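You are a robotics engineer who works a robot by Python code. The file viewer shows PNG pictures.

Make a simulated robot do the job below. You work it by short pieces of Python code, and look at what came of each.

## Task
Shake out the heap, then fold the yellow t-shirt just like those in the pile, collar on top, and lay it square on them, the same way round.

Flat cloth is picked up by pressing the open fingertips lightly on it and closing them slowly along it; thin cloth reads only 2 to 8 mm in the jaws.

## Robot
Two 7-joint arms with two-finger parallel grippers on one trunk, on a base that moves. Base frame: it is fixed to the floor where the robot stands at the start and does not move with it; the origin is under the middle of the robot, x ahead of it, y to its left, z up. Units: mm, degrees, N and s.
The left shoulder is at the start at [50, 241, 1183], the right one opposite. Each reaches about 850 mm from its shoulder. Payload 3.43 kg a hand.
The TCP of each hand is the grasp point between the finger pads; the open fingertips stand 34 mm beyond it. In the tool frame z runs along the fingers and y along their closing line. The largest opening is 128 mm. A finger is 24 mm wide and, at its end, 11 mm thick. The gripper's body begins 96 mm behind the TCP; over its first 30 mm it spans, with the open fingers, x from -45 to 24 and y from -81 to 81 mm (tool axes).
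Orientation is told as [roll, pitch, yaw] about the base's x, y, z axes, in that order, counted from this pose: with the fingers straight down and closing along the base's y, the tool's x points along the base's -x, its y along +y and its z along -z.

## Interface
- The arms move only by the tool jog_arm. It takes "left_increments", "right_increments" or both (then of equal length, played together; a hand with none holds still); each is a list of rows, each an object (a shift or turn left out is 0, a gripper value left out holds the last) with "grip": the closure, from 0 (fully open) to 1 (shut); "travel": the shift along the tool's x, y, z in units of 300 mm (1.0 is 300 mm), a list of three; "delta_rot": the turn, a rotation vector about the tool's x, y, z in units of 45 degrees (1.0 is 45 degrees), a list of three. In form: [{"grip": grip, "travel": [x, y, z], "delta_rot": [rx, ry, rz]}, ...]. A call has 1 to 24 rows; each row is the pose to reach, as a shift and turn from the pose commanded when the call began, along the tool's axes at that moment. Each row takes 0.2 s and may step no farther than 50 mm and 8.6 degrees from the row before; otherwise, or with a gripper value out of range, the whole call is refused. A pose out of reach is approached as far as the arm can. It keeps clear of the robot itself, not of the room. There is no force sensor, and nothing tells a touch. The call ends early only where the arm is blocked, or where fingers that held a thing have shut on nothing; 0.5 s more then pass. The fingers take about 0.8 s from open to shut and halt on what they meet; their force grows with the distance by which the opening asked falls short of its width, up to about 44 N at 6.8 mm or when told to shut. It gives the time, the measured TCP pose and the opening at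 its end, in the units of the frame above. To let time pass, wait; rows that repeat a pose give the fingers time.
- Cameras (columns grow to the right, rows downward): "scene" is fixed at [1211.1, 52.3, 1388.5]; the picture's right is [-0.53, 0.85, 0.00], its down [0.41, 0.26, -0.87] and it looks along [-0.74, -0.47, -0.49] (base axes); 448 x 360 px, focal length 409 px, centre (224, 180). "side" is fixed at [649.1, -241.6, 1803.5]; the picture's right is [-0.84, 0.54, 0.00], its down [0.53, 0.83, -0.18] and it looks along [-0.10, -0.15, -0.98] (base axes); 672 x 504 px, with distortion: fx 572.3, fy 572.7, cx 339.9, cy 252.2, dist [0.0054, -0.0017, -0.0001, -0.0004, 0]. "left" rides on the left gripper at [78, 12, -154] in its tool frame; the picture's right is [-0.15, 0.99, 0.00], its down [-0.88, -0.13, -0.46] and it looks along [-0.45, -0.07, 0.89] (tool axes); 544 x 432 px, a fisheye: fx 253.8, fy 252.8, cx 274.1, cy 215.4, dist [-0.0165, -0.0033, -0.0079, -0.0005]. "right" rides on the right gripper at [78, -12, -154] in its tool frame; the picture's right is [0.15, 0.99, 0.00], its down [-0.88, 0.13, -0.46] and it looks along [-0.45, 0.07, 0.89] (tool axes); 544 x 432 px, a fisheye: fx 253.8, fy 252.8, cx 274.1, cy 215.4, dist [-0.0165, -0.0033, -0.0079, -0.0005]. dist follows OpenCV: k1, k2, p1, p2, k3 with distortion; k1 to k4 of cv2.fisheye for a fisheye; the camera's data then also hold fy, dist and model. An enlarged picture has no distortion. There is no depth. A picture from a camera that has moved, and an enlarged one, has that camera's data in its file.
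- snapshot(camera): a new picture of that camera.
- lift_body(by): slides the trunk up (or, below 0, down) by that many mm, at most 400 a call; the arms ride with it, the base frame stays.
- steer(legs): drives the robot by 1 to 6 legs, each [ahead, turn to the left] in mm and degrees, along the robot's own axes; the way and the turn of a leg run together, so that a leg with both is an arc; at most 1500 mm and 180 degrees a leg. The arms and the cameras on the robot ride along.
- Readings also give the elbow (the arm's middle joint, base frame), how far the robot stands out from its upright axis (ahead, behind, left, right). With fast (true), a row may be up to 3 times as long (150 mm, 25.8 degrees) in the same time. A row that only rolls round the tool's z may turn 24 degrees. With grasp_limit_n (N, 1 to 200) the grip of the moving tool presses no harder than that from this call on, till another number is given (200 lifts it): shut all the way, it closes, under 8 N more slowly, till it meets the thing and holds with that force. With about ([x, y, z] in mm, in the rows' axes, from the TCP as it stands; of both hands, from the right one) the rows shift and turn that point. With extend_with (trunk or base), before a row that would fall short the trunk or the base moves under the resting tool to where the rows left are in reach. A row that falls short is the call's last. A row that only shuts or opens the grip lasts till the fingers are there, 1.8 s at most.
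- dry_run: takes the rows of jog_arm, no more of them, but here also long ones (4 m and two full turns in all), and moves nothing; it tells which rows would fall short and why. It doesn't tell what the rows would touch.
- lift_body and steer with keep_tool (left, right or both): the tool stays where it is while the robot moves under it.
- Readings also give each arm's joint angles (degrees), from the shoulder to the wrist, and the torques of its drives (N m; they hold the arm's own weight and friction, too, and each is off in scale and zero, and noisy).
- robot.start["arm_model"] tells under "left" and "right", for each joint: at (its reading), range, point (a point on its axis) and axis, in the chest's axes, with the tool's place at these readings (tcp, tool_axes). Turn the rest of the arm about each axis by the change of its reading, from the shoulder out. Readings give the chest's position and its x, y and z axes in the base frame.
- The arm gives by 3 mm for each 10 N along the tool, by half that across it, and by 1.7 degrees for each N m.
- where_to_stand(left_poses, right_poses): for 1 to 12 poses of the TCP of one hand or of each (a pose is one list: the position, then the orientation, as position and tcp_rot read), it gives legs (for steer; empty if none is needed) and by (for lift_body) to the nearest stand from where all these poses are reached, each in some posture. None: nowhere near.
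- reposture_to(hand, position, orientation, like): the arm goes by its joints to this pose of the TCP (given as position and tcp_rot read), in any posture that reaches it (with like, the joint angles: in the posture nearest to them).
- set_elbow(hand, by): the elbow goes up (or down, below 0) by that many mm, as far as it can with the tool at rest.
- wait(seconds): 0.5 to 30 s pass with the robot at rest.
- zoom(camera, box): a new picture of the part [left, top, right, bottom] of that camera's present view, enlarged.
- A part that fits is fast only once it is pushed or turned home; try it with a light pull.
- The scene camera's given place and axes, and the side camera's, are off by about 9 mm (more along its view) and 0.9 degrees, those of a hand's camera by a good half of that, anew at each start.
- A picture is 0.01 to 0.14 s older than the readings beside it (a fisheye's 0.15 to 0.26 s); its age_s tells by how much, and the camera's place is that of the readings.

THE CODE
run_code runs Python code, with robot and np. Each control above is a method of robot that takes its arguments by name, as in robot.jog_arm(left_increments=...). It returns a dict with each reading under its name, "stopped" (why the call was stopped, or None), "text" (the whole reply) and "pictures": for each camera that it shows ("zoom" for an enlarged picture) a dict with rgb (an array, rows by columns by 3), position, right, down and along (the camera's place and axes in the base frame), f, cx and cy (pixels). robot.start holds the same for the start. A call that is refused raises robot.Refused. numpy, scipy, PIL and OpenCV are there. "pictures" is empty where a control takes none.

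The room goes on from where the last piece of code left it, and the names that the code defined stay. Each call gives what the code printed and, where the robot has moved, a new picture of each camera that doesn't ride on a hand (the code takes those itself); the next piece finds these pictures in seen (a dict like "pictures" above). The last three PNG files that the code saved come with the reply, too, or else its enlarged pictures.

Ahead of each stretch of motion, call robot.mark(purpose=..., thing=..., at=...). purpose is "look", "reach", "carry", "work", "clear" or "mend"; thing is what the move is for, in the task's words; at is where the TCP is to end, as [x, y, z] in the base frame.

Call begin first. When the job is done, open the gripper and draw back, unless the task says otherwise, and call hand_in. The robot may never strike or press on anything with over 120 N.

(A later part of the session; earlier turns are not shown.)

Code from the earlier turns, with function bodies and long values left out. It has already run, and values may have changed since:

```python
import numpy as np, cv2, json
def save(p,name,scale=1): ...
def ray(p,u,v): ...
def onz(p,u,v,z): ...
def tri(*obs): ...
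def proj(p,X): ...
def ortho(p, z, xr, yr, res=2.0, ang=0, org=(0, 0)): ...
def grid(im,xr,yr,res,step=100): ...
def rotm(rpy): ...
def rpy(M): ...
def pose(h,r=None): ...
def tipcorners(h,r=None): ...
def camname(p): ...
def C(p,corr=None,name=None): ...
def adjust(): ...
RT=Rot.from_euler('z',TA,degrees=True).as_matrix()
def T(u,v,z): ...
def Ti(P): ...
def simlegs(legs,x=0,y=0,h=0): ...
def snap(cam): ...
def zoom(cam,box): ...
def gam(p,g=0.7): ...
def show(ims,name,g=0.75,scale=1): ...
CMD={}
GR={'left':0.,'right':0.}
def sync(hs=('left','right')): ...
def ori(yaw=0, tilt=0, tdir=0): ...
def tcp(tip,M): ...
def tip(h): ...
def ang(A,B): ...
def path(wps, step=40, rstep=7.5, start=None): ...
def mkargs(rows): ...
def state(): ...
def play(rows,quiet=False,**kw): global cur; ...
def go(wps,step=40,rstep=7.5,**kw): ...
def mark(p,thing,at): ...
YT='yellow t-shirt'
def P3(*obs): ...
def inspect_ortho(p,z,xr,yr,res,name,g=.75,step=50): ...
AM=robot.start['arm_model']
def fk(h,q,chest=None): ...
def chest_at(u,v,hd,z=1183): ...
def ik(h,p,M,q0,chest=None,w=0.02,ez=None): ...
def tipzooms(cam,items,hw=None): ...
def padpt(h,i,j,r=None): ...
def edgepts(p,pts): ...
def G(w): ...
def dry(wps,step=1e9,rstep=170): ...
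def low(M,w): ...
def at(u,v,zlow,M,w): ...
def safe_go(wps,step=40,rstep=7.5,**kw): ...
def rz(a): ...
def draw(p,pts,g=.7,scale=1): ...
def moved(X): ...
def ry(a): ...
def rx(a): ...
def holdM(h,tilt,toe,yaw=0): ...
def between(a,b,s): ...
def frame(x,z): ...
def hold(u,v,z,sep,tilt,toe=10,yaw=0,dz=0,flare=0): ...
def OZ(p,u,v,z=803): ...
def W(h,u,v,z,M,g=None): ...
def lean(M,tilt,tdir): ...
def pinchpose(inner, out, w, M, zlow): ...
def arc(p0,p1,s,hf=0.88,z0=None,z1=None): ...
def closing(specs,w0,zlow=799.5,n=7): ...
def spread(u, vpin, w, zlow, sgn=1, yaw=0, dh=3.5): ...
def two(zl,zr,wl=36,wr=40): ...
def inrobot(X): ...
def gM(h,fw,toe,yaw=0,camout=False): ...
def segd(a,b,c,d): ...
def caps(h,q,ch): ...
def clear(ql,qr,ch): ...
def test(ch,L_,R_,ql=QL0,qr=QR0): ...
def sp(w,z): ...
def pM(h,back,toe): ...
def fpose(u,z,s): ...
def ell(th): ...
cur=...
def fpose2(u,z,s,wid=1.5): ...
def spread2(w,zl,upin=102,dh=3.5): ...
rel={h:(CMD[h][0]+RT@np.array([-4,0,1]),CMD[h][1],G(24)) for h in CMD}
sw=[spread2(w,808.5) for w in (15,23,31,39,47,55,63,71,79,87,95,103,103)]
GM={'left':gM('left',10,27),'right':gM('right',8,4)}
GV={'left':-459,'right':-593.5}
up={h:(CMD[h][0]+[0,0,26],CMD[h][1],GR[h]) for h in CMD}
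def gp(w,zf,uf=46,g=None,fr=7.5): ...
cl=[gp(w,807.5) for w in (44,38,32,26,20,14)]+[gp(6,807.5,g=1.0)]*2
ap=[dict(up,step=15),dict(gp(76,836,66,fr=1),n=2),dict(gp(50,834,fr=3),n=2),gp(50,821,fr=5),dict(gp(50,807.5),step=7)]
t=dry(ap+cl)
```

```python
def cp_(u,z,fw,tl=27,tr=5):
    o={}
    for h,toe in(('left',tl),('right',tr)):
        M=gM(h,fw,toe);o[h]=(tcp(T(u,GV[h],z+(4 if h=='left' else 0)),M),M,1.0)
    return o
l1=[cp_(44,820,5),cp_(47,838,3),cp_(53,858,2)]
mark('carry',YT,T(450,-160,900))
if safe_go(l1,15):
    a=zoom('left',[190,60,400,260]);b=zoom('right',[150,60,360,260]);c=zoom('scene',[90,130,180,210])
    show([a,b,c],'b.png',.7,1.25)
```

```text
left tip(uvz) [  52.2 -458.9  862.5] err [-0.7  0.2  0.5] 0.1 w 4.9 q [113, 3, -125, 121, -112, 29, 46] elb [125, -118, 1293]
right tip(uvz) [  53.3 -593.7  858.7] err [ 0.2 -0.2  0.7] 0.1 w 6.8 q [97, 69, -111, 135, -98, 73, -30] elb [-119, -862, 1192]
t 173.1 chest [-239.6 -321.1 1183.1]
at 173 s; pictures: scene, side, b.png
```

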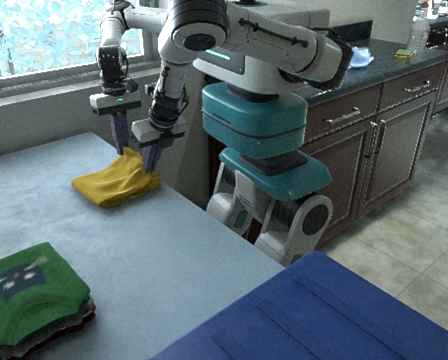

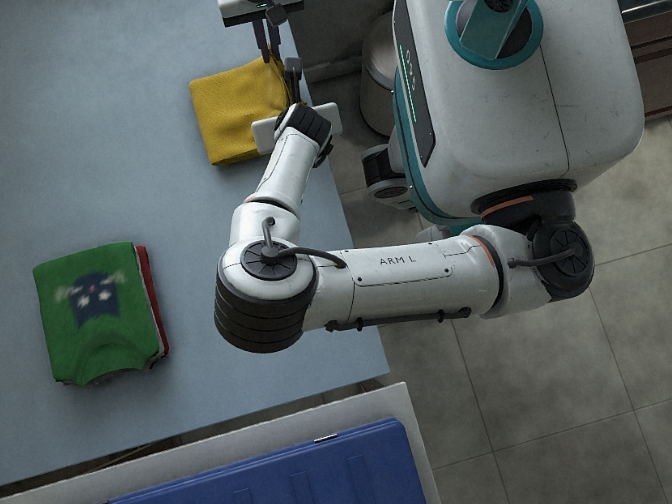

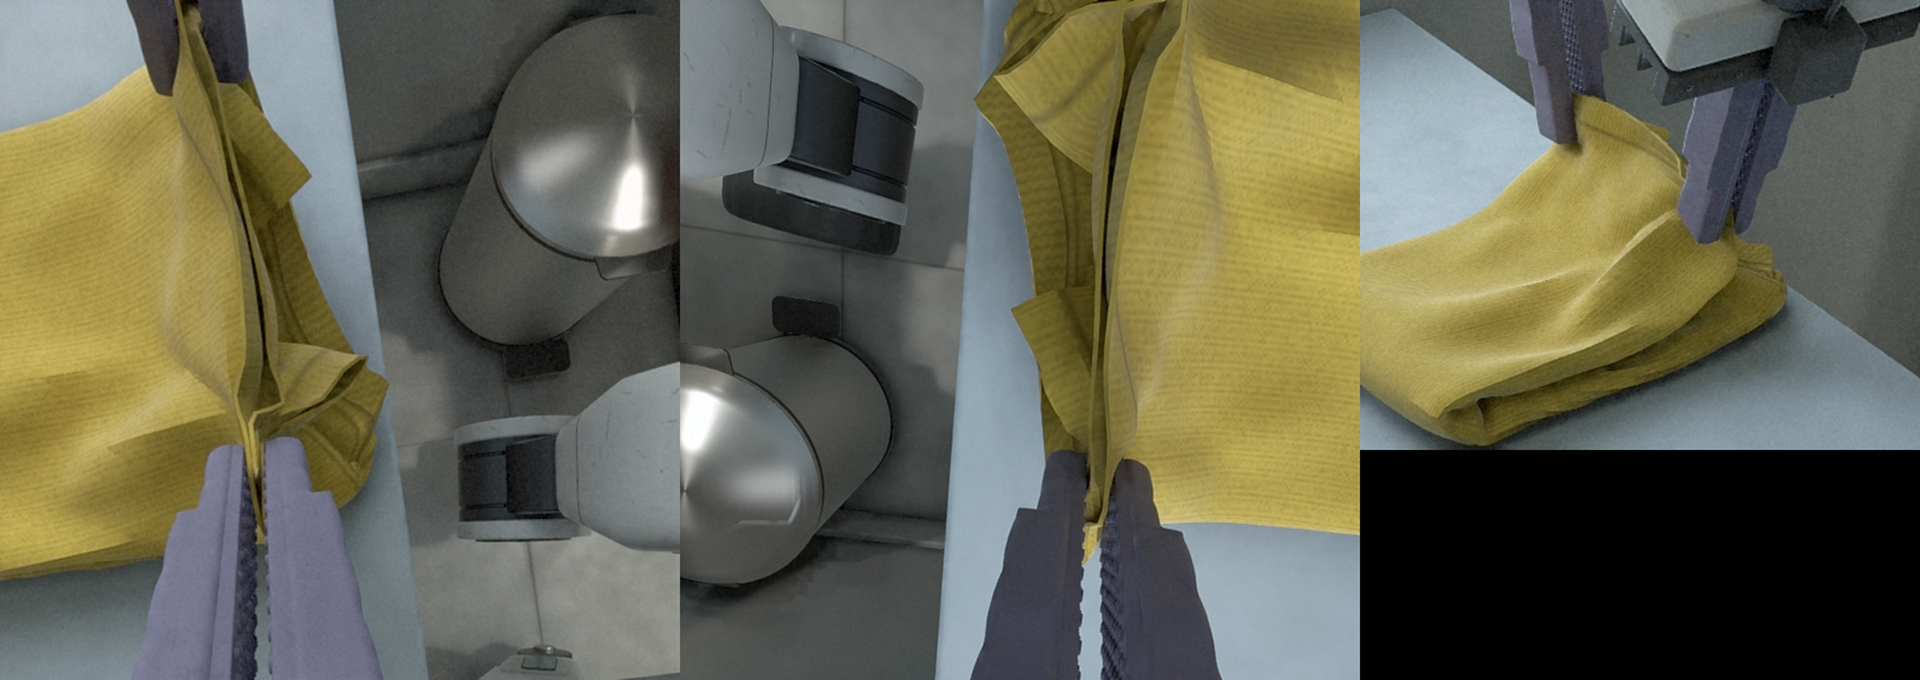

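```python
k=1.25
print('neck L',*P3((a,387/k,380/k),(c,(1770-1360)/k,243/k),(b,(976-680)/k,100/k)))
print('corner',*P3((a,338/k,507/k),(c,(1783-1360)/k,300/k)))
d=zoom('scene',[135,165,175,200]);e=zoom('left',[270,130,340,230]);f=zoom('right',[170,0,330,110]);g=zoom('side',[255,45,335,135])
show([d,e,f],'a.png',.6,1.25);show([g],'b.png',.7,1.3)
```

```text
neck L [   3.9 -491.4  819.6] [1.5 0.6 0.9]
corner [  26.8 -447.4  814. ] [2.5 2.5]
at 173 s; pictures: a.png, b.png
```

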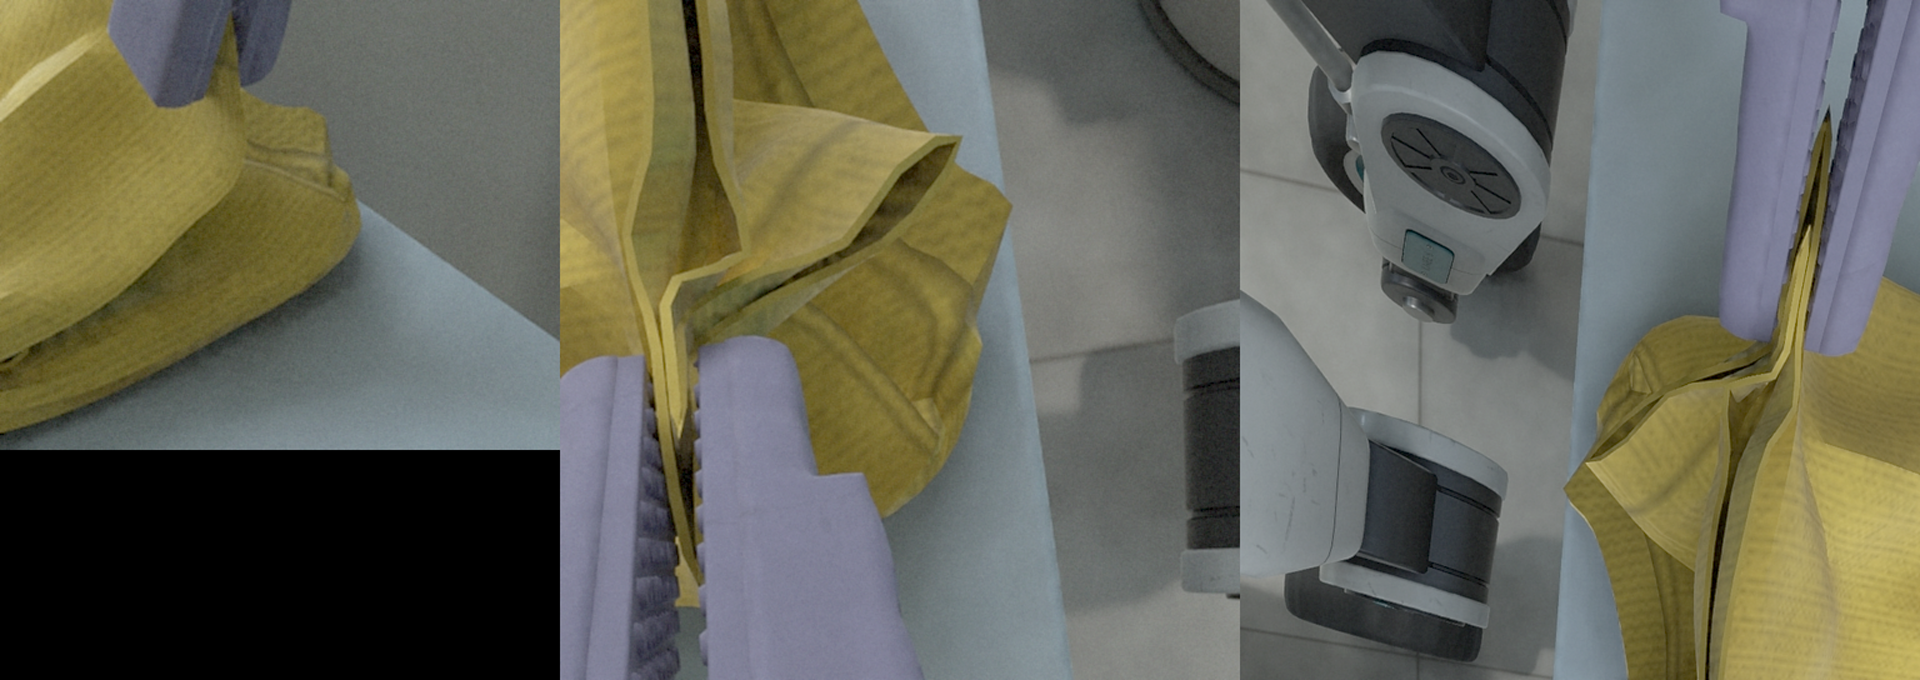

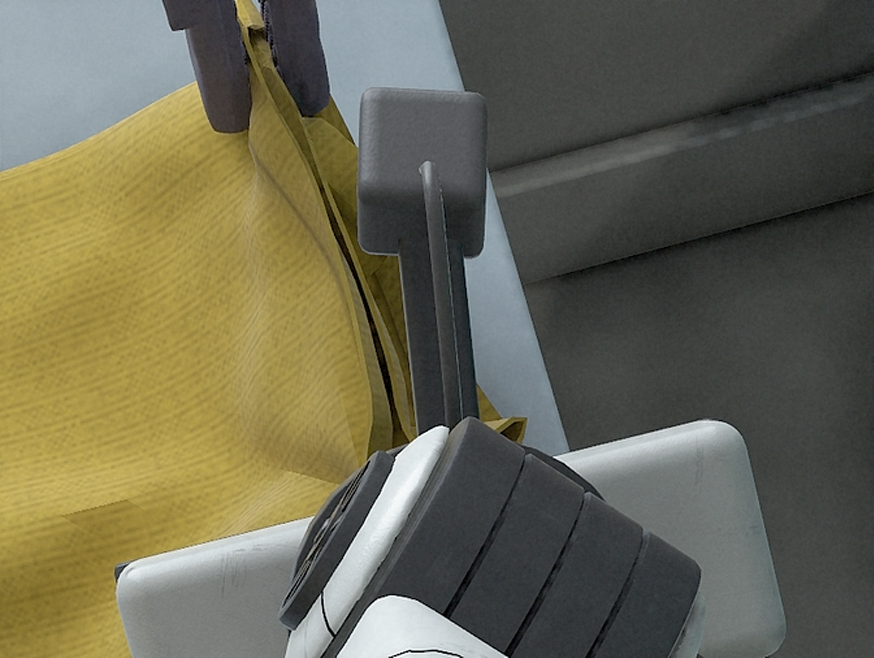

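```python
dn=[cp_(47,838,3),cp_(44,820,5),cp_(43,810,6)]
mark('mend',YT,dn[-1]['left'][0])
if safe_go(dn,15):
    op=[{'left':gp(w,813)['left']} for w in (14,28,42,54,54)]
    go(op)
    d=zoom('scene',[125,160,175,200]);e=zoom('left',[230,100,370,240]);f=zoom('right',[170,0,330,110])
    show([d,e,f],'a.png',.6,1.25)
    show([inspect_ortho(p,808,(-20,90),(-530,-420),.18,None,step=10) for p in (e,f)],'b.png')
```

```text
left tip(uvz) [  42.4 -459.   814.3] err [-0.4  0.1  0.3] 0.3 w 4.9 q [102, 1, -126, 121, -132, 38, 57] elb [138, -129, 1236]
right tip(uvz) [  43.1 -593.5  811.1] err [0.1 0.1 1.1] 0.1 w 6.8 q [89, 71, -115, 138, -113, 66, -25] elb [-128, -864, 1173]
t 174.9 chest [-239.8 -321.  1182.6]
left tip(uvz) [  20.2 -458.8  813.8] err [0.9 0.1 0.2] 0.2 w 54.0 q [99, -2, -124, 125, -138, 48, 63] elb [138, -145, 1219]
right tip(uvz) [  43.1 -593.3  810.7] err [0.1 0.3 0.7] 0.1 w 6.8 q [89, 71, -115, 138, -113, 66, -25] elb [-127, -864, 1173]
t 176.8 chest [-239.6 -321.1 1182.5]
at 177 s; pictures: scene, side, a.png, b.png
```

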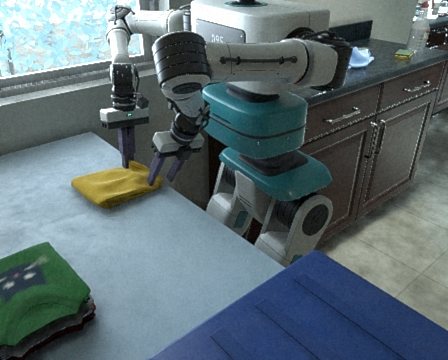

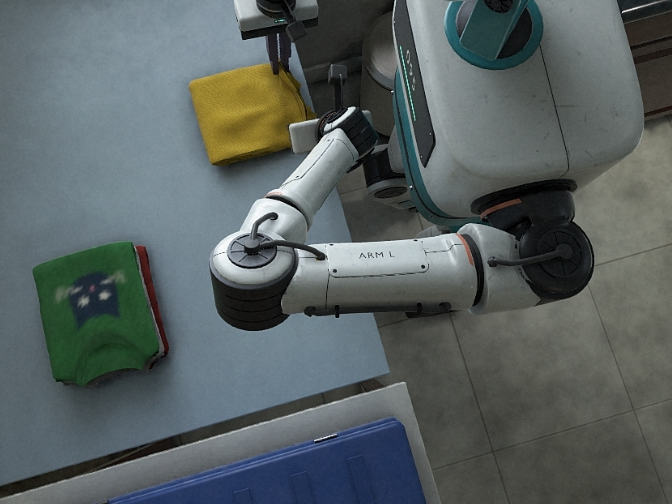

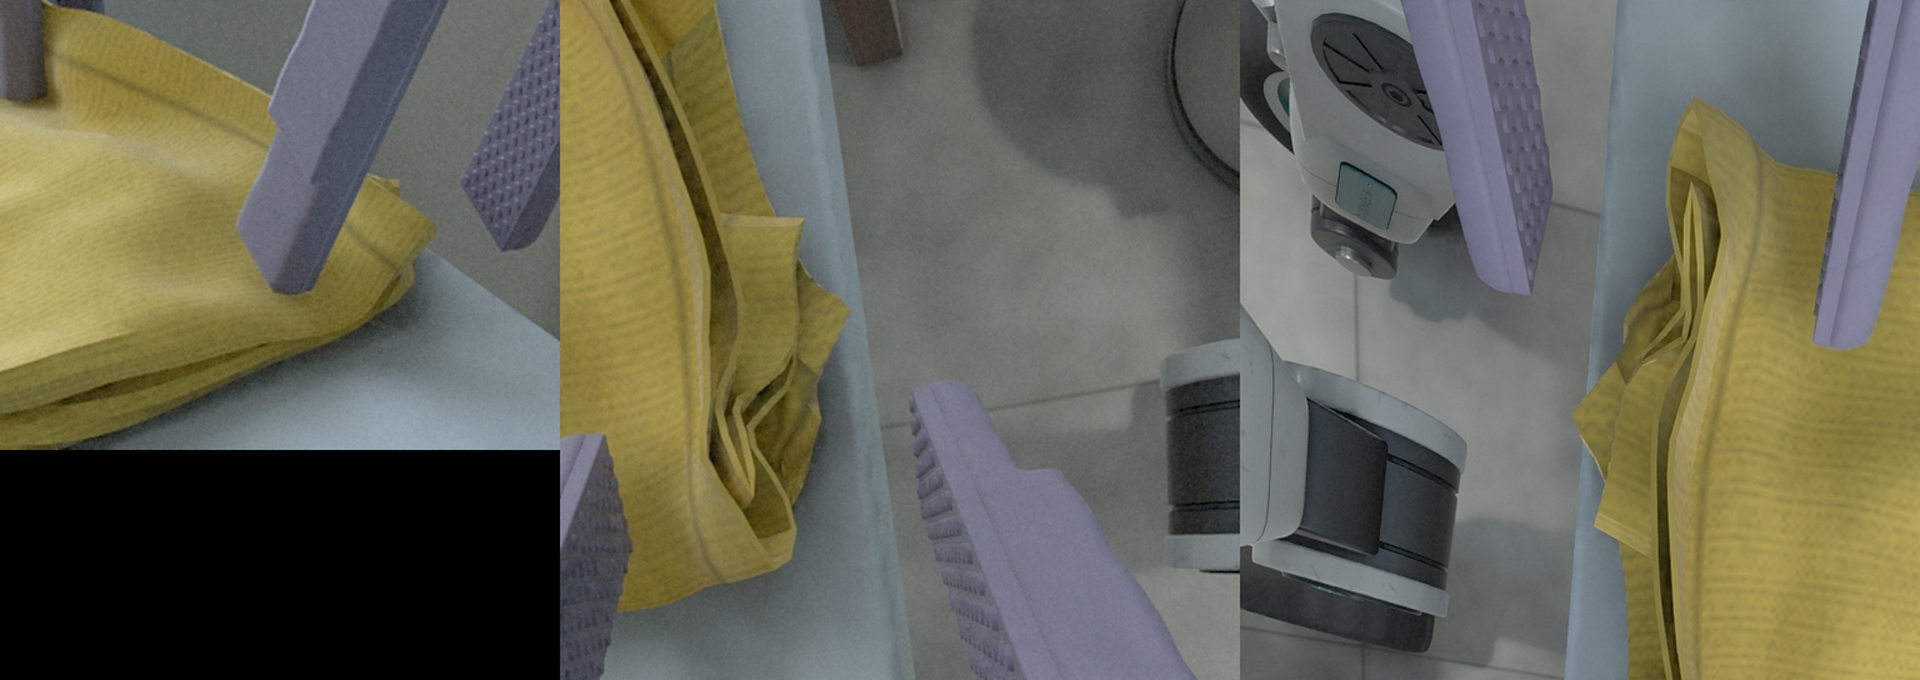

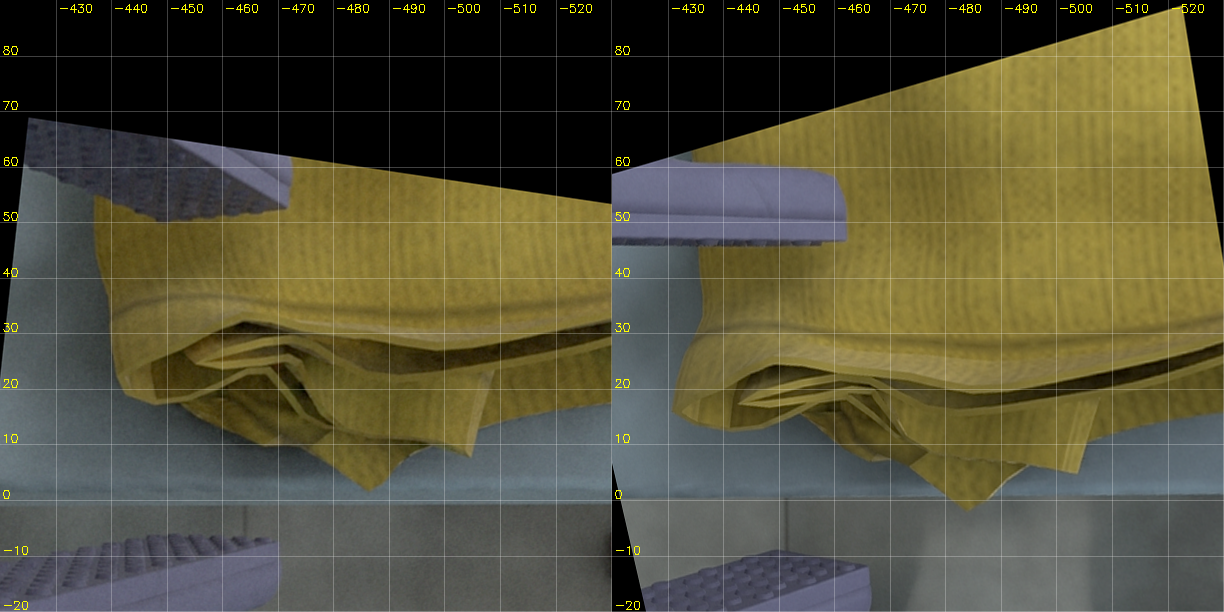

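```python
state()
```

```text
left tip(uvz) [  20.2 -458.8  813.8] err [0.9 0.1 0.2] 0.2 w 54.0 q [99, -2, -124, 125, -138, 48, 63] elb [138, -145, 1219]
right tip(uvz) [  43.1 -593.3  810.7] err [0.1 0.3 0.7] 0.1 w 6.8 q [89, 71, -115, 138, -113, 66, -25] elb [-127, -864, 1173]
t 176.8 chest [-239.6 -321.1 1182.5]
at 177 s; pictures: none, as the robot has not moved
```

```python
pl=snap('left');pr=snap('right');ps=snap('side');pc=snap('scene')
show([pl,pr],'a.png',scale=1.5)
show([ps,pc],'b.png')
im=inspect_ortho(pl,806,(-40,120),(-540,-400),0.25,'c.png',step=20)
```

```text
at 177 s; pictures: a.png, b.png, c.png
```

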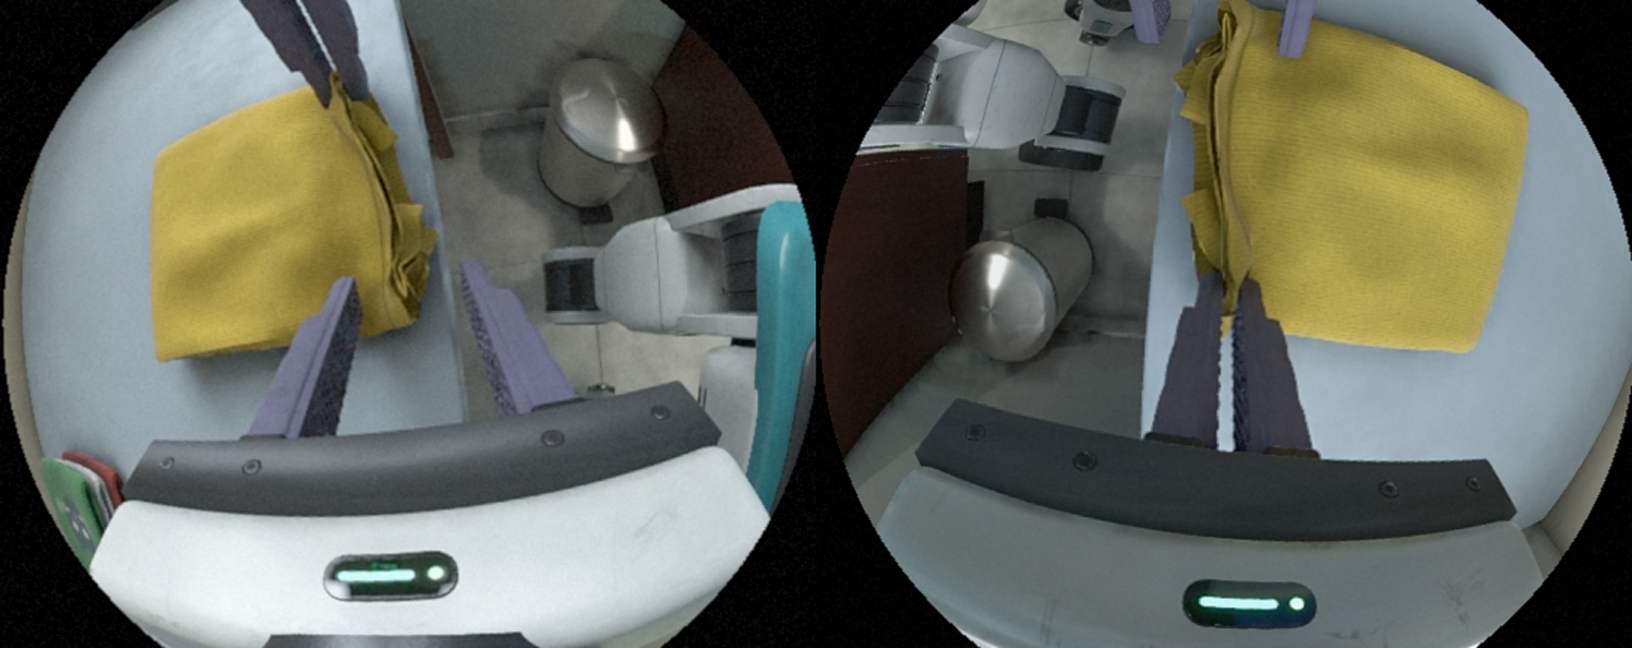

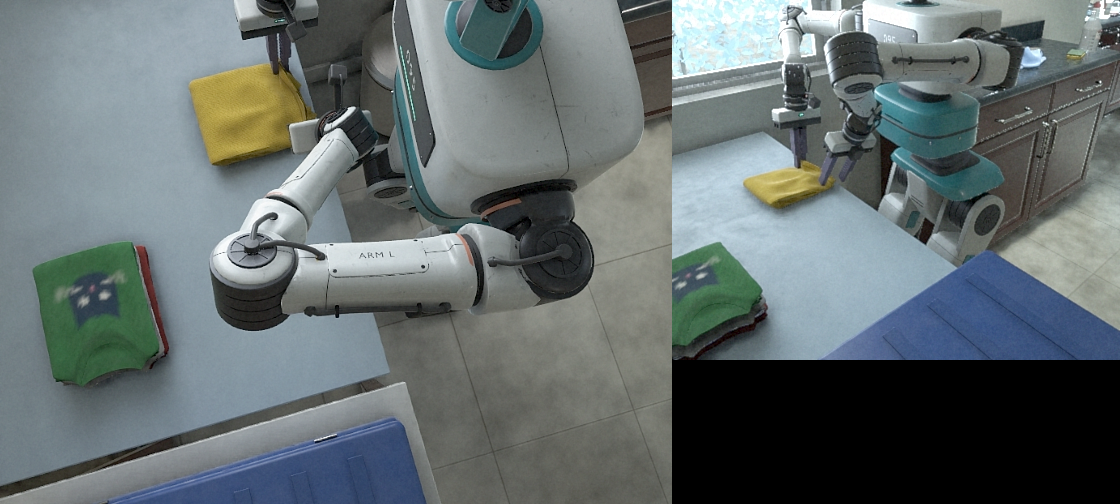

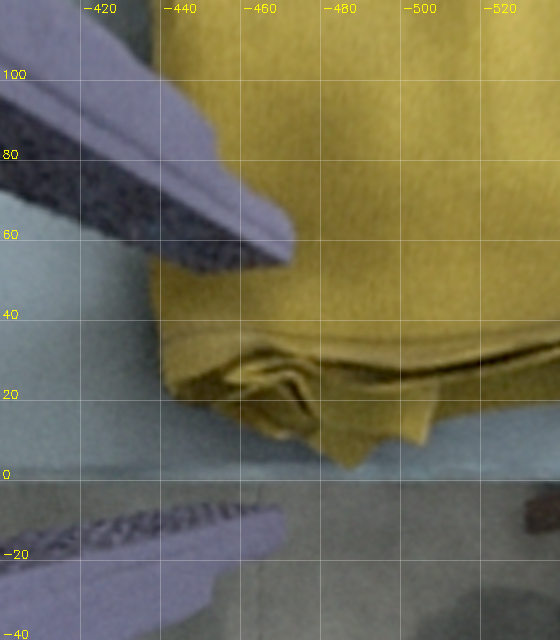

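```python
z1=zoom('left',[200,120,340,250]);z2=zoom('right',[215,0,355,110]);z3=zoom('scene',[60,140,180,225])
show([z1],'a.png');show([z2],'b.png');show([z3],'c.png')
```

```text
at 177 s; pictures: a.png, b.png, c.png
```

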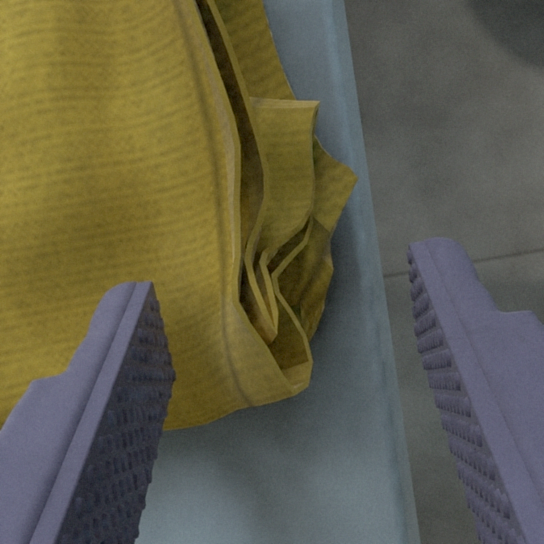

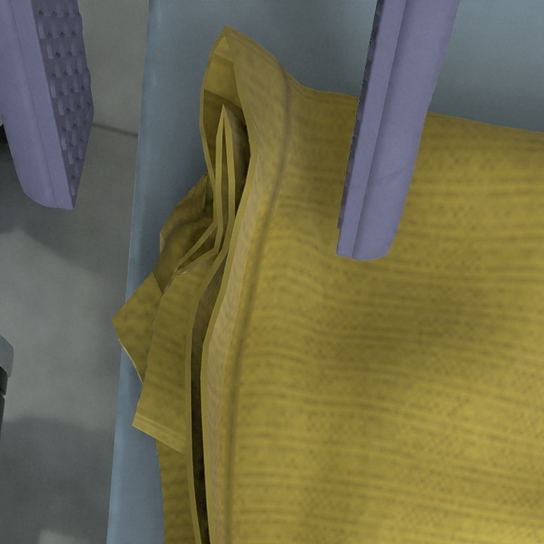

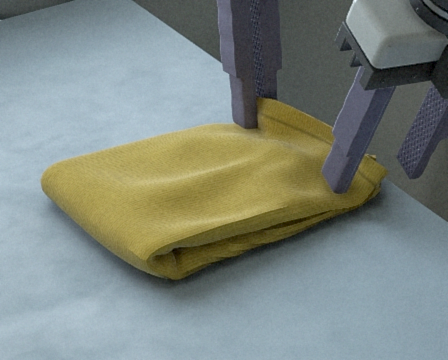

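```python
ch=chest_at(-239.6,-321.1,-6,1182.5)
ql=np.array(cur['left_joint angles']);qr=np.array(cur['right_joint angles'])
for toe in (22,25,27):
  for fw in (5,12):
    print(toe,fw,test(ch,((40,-472,808),gM('left',fw,toe)),((43,-593.5,810.7),gM('right',6,5)),ql,qr))
ch2=chest_at(-200,-330,38)
for tl,tr in ((38,-12),(40,-12),(40,-18),(35,-8),(42,-12)):
    print(tl,tr,test(ch2,((398,-160,880),gM('left',-27,tl,90)),((520,-160,878),gM('right',-8,tr,90))))
print(AM['left']['range'],AM['right']['range'])
```

```text
22 5 ('L', [95, 0, -119, 115, -119, 48, 43], 0, 'R', [101, 68, -129, 138, -113, 61, -23], 0, 'elbv', -861, 'clr', [3.0, 4.0, 4.0])
22 12 ('L', [95, -4, -120, 118, -129, 54, 52], 0, 'R', [101, 68, -129, 138, -113, 61, -23], 0, 'elbv', -861, 'clr', [8.0, 4.0, 4.0])
25 5 ('L', [95, 2, -120, 117, -124, 45, 47], 0, 'R', [101, 68, -129, 138, -113, 61, -23], 0, 'elbv', -861, 'clr', [13.0, 4.0, 4.0])
25 12 ('L', [95, -2, -121, 120, -134, 52, 55], 0, 'R', [101, 68, -129, 138, -113, 61, -23], 0, 'elbv', -861, 'clr', [17.0, 4.0, 4.0])
27 5 ('L', [95, 3, -121, 118, -128, 43, 49], 0, 'R', [101, 68, -129, 138, -113, 61, -23], 0, 'elbv', -861, 'clr', [20.0, 4.0, 4.0])
27 12 ('L', [95, -1, -123, 121, -138, 50, 58], 0, 'R', [101, 68, -129, 138, -113, 61, -23], 0, 'elbv', -861, 'clr', [24.0, 4.0, 4.0])
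38 -12 ('L', [93, -9, -122, 57, -54, 21, 20], 0, 'R', [93, 12, -122, 28, -75, 77, -128], 0, 'elbv', -338, 'clr', [34.0, 4.0, 4.0])
40 -12 ('L', [93, -8, -122, 60, -60, 17, 27], 0, 'R', [93, 12, -122, 28, -75, 77, -128], 0, 'elbv', -338, 'clr', [38.0, 4.0, 4.0])
40 -18 ('L', [93, -8, -122, 60, -60, 17, 27], 0, 'R', [94, 18, -117, 44, -89, 75, -116], 0, 'elbv', -369, 'clr', [28.0, 4.0, 4.0])
35 -8 ('L', [93, -11, -121, 53, -47, 26, 14], 0, 'R', [88, 6, -108, 9, -84, 83, -139], 4, 'elbv', -307, 'clr', [35.0, 4.0, 4.0])
42 -12 ('L', [94, -8, -123, 62, -68, 14, 35], 0, 'R', [93, 12, -122, 28, -75, 77, -128], 0, 'elbv', -338, 'clr', [42.0, 4.0, 4.0])
[[-66.0, 170.0], [-23.0, 147.0], [-147.0, 147.0], [2.0, 144.0], [-164.0, 164.0], [-115.0, 115.0], [-172.0, 172.0]] [[-66.0, 170.0], [-23.0, 147.0], [-147.0, 147.0], [2.0, 144.0], [-164.0, 164.0], [-115.0, 115.0], [-172.0, 172.0]]
at 177 s; pictures: none, as the robot has not moved
```

```python
GV['left']=-472
def gl(w,zf,uf,fw,g=None,toe=27,v=None):
    M=gM('left',fw,toe);Mt=RT.T@M;y=Mt[:,1]*np.sign(Mt[0,1])
    c=np.array([uf,0,0.])-y*w/2;c[1]=GV['left'] if v is None else v
    c[2]=zf-y[2]*w/2+12*abs(Mt[2,0])
    return {'left':(tcp(T(*c),M),M,G(w) if g is None else g)}
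w1=gl(54,818,50,7);w2=gl(54,805,52,5)
mark('mend',YT,w2['left'][0])
print(safe_go([w1,dict(w2,n=2)]))
pl=snap('left');z1=zoom('left',[200,120,340,250]);z2=zoom('right',[215,0,355,110]);z3=zoom('scene',[60,140,180,225])
show([z1,z2,z3],'a.png')
```

```text
left tip(uvz) [  25.5 -472.2  809.9] err [ 0.4 -0.1  1.7] 0.1 w 53.8 q [100, -2, -125, 120, -131, 40, 59] elb [138, -145, 1225]
right tip(uvz) [  42.8 -593.2  811. ] err [-0.1  0.3  1. ] 0.1 w 6.8 q [89, 71, -115, 138, -113, 66, -25] elb [-127, -864, 1172]
t 177.8 chest [-240.2 -321.  1182.2]
True
at 178 s; pictures: scene, side, a.png
```

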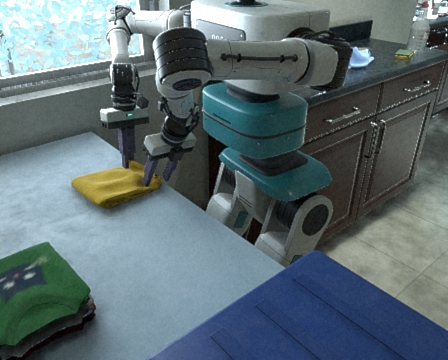

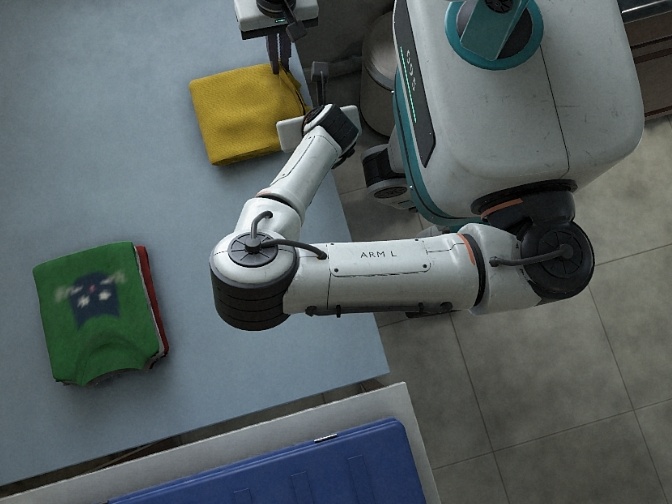

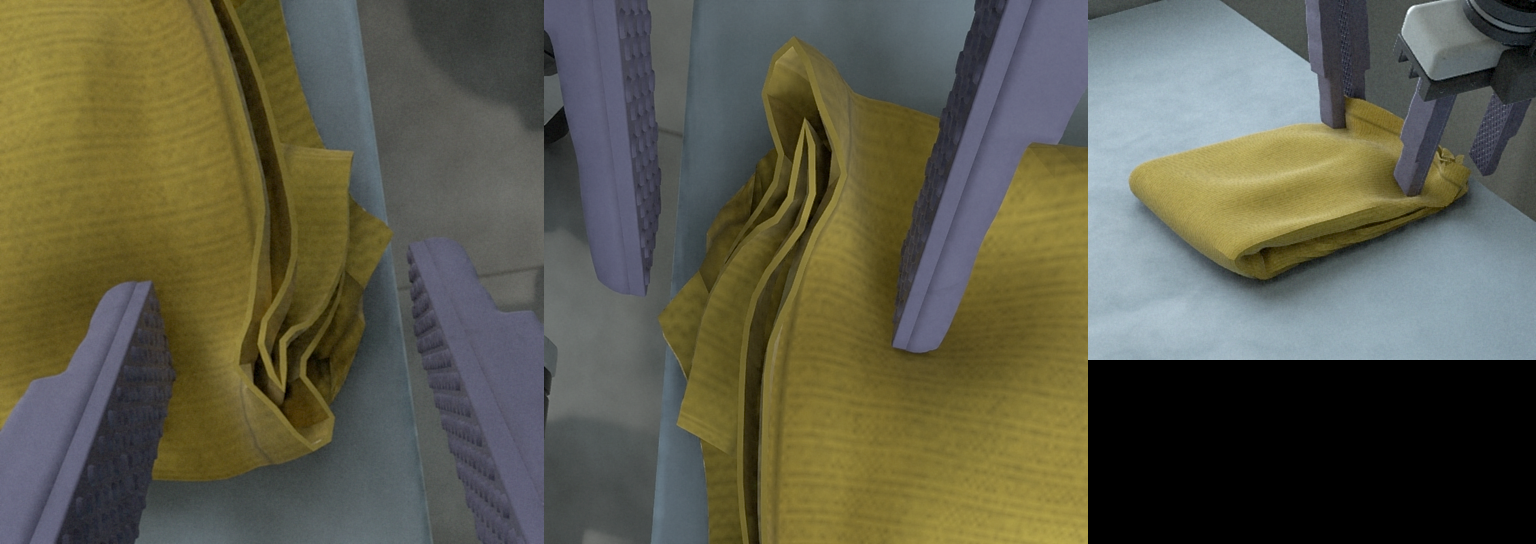

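```python
fwf=lambda w,dh=5.8:min(12,np.degrees(np.arcsin(dh/(w+11))))
wps=[gl(w,804.7,52,fwf(w)) for w in (49,44,39,34,29,24)]
print(safe_go(wps))
z1=zoom('left',[200,120,340,250]);z2=zoom('right',[215,0,355,110]);z3=zoom('scene',[60,140,180,225])
show([z1,z2,z3],'a.png')
```

```text
left tip(uvz) [  39.7 -472.1  810.4] err [-0.3  0.   2.2] 0.4 w 22.6 q [100, -2, -125, 120, -135, 44, 60] elb [138, -145, 1222]
right tip(uvz) [  42.9 -593.1  810.8] err [-0.1  0.4  0.8] 0.1 w 6.8 q [89, 71, -115, 138, -113, 66, -25] elb [-127, -864, 1172]
t 179.6 chest [-240. -321. 1182.]
True
at 180 s; pictures: scene, side, a.png
```

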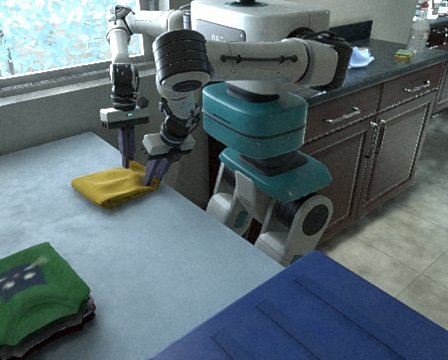

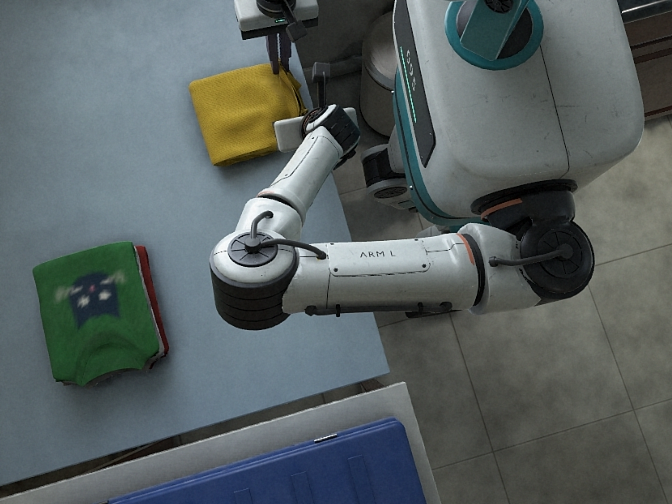

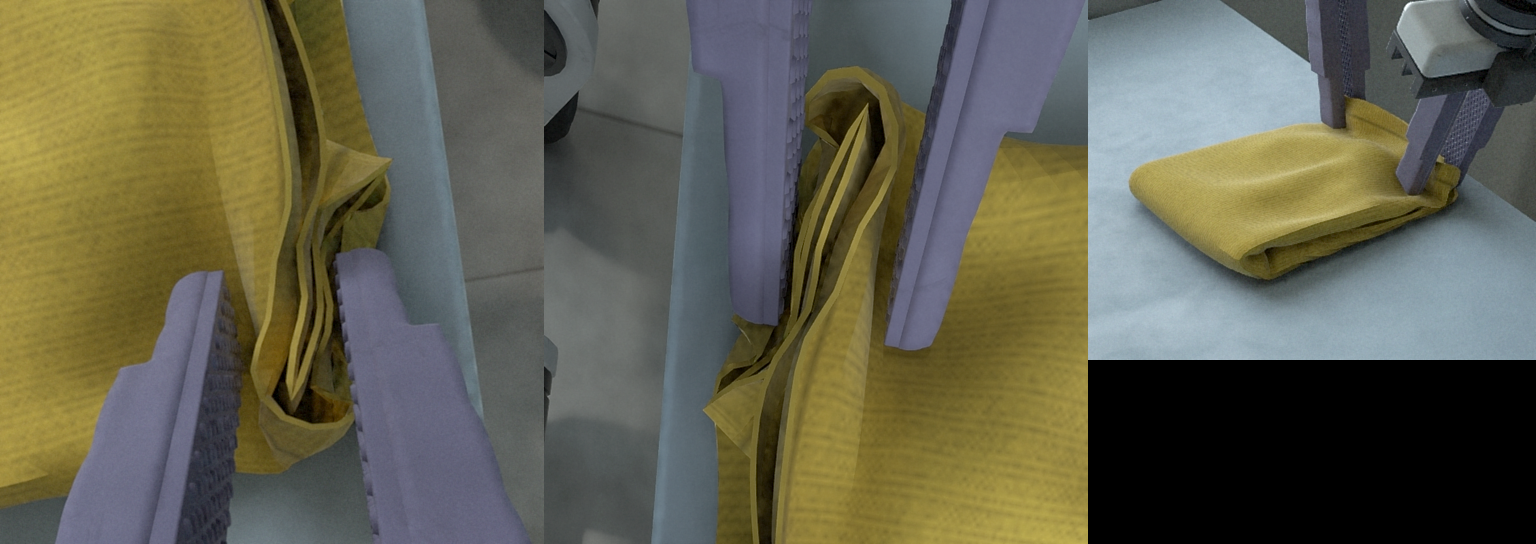

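```python
wps=[gl(19,804.5,52,11.3),gl(14,804.3,52,12),gl(9,804.2,52,12),gl(7,804.2,52,12,g=1.0),gl(7,804.2,52,12,g=1.0)]
print(safe_go(wps))
z1=zoom('left',[200,120,340,250]);z2=zoom('right',[215,0,355,110]);z3=zoom('scene',[60,140,180,225])
show([z1,z2,z3],'a.png')
```

```text
left tip(uvz) [  48.8 -473.   811.8] err [ 0.2 -0.9  3. ] 0.3 w 7.8 q [100, -3, -125, 120, -137, 46, 61] elb [136, -150, 1225]
right tip(uvz) [  42.8 -593.5  810.8] err [-0.2  0.1  0.8] 0.1 w 6.8 q [91, 71, -117, 138, -113, 66, -25] elb [-126, -864, 1174]
t 181.4 chest [-240.1 -321.1 1181.5]
True
at 182 s; pictures: scene, side, a.png
```

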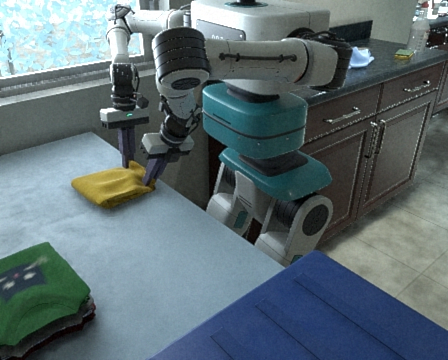

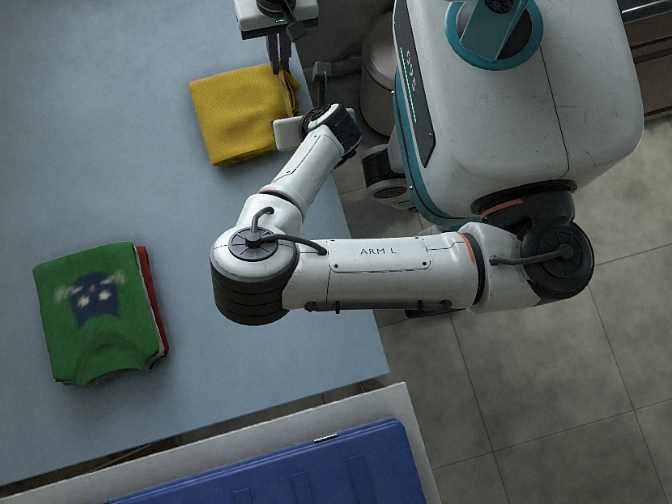

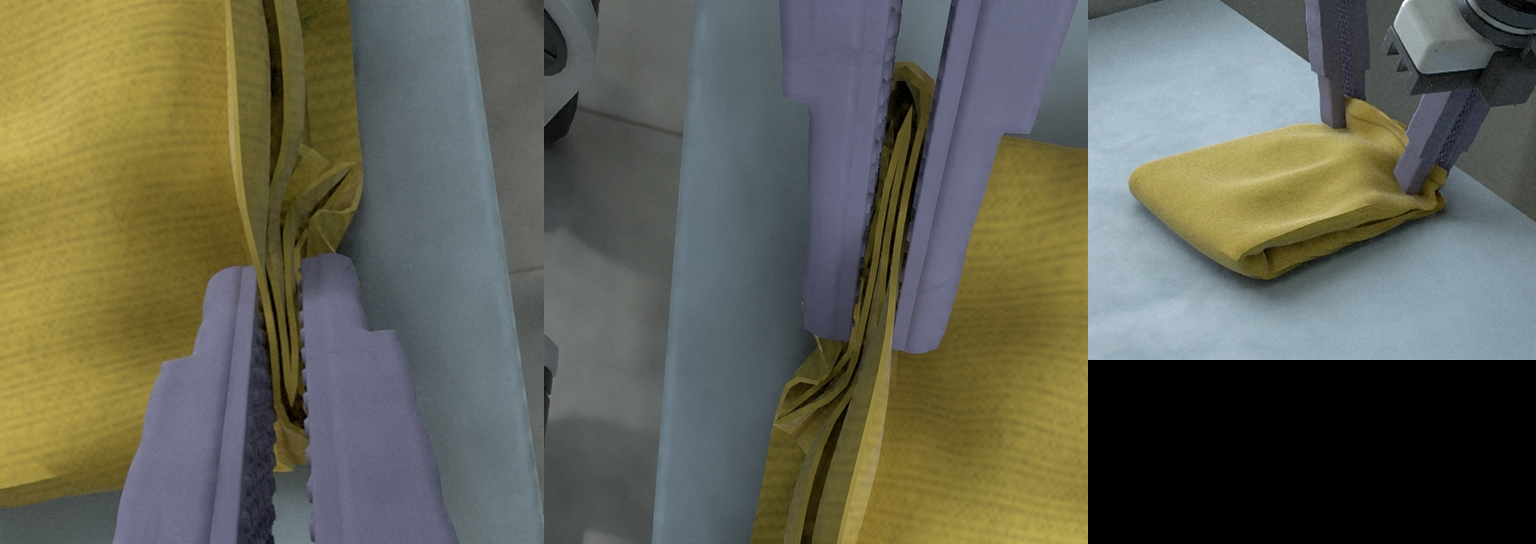

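```python
def cq(u,z,fl=8,fr=3,tl=27,tr=5,vl=-472,vr=-593.5,du=5,dz=1):
    Ml=gM('left',fl,tl);Mr=gM('right',fr,tr)
    return {'left':(tcp(T(u+du,vl,z+dz),Ml),Ml,1.0),'right':(tcp(T(u,vr,z),Mr),Mr,1.0)}
w=cq(58,866)
mark('carry',YT,w['right'][0])
print(safe_go([dict(cq(45,822,11,5),n=1),dict(w,n=3)]))
pl=snap('left');pr=snap('right');z3=zoom('scene',[60,120,180,225])
show([pl,pr,z3],'a.png')
z1=zoom('left',[200,120,340,250]);z2=zoom('right',[205,0,345,130]);show([z1,z2],'b.png')
```

```text
left tip(uvz) [  63.2 -471.8  866.7] err [ 0.4  0.2 -0.3] 0.4 w 6.8 q [112, 1, -122, 121, -119, 36, 50] elb [125, -128, 1287]
right tip(uvz) [  58.4 -593.9  866.3] err [ 0.3 -0.5  0.3] 0.1 w 6.8 q [98, 70, -111, 135, -97, 73, -30] elb [-121, -862, 1194]
t 182.8 chest [-239.7 -321.3 1182.9]
True
at 183 s; pictures: scene, side, a.png, b.png
```

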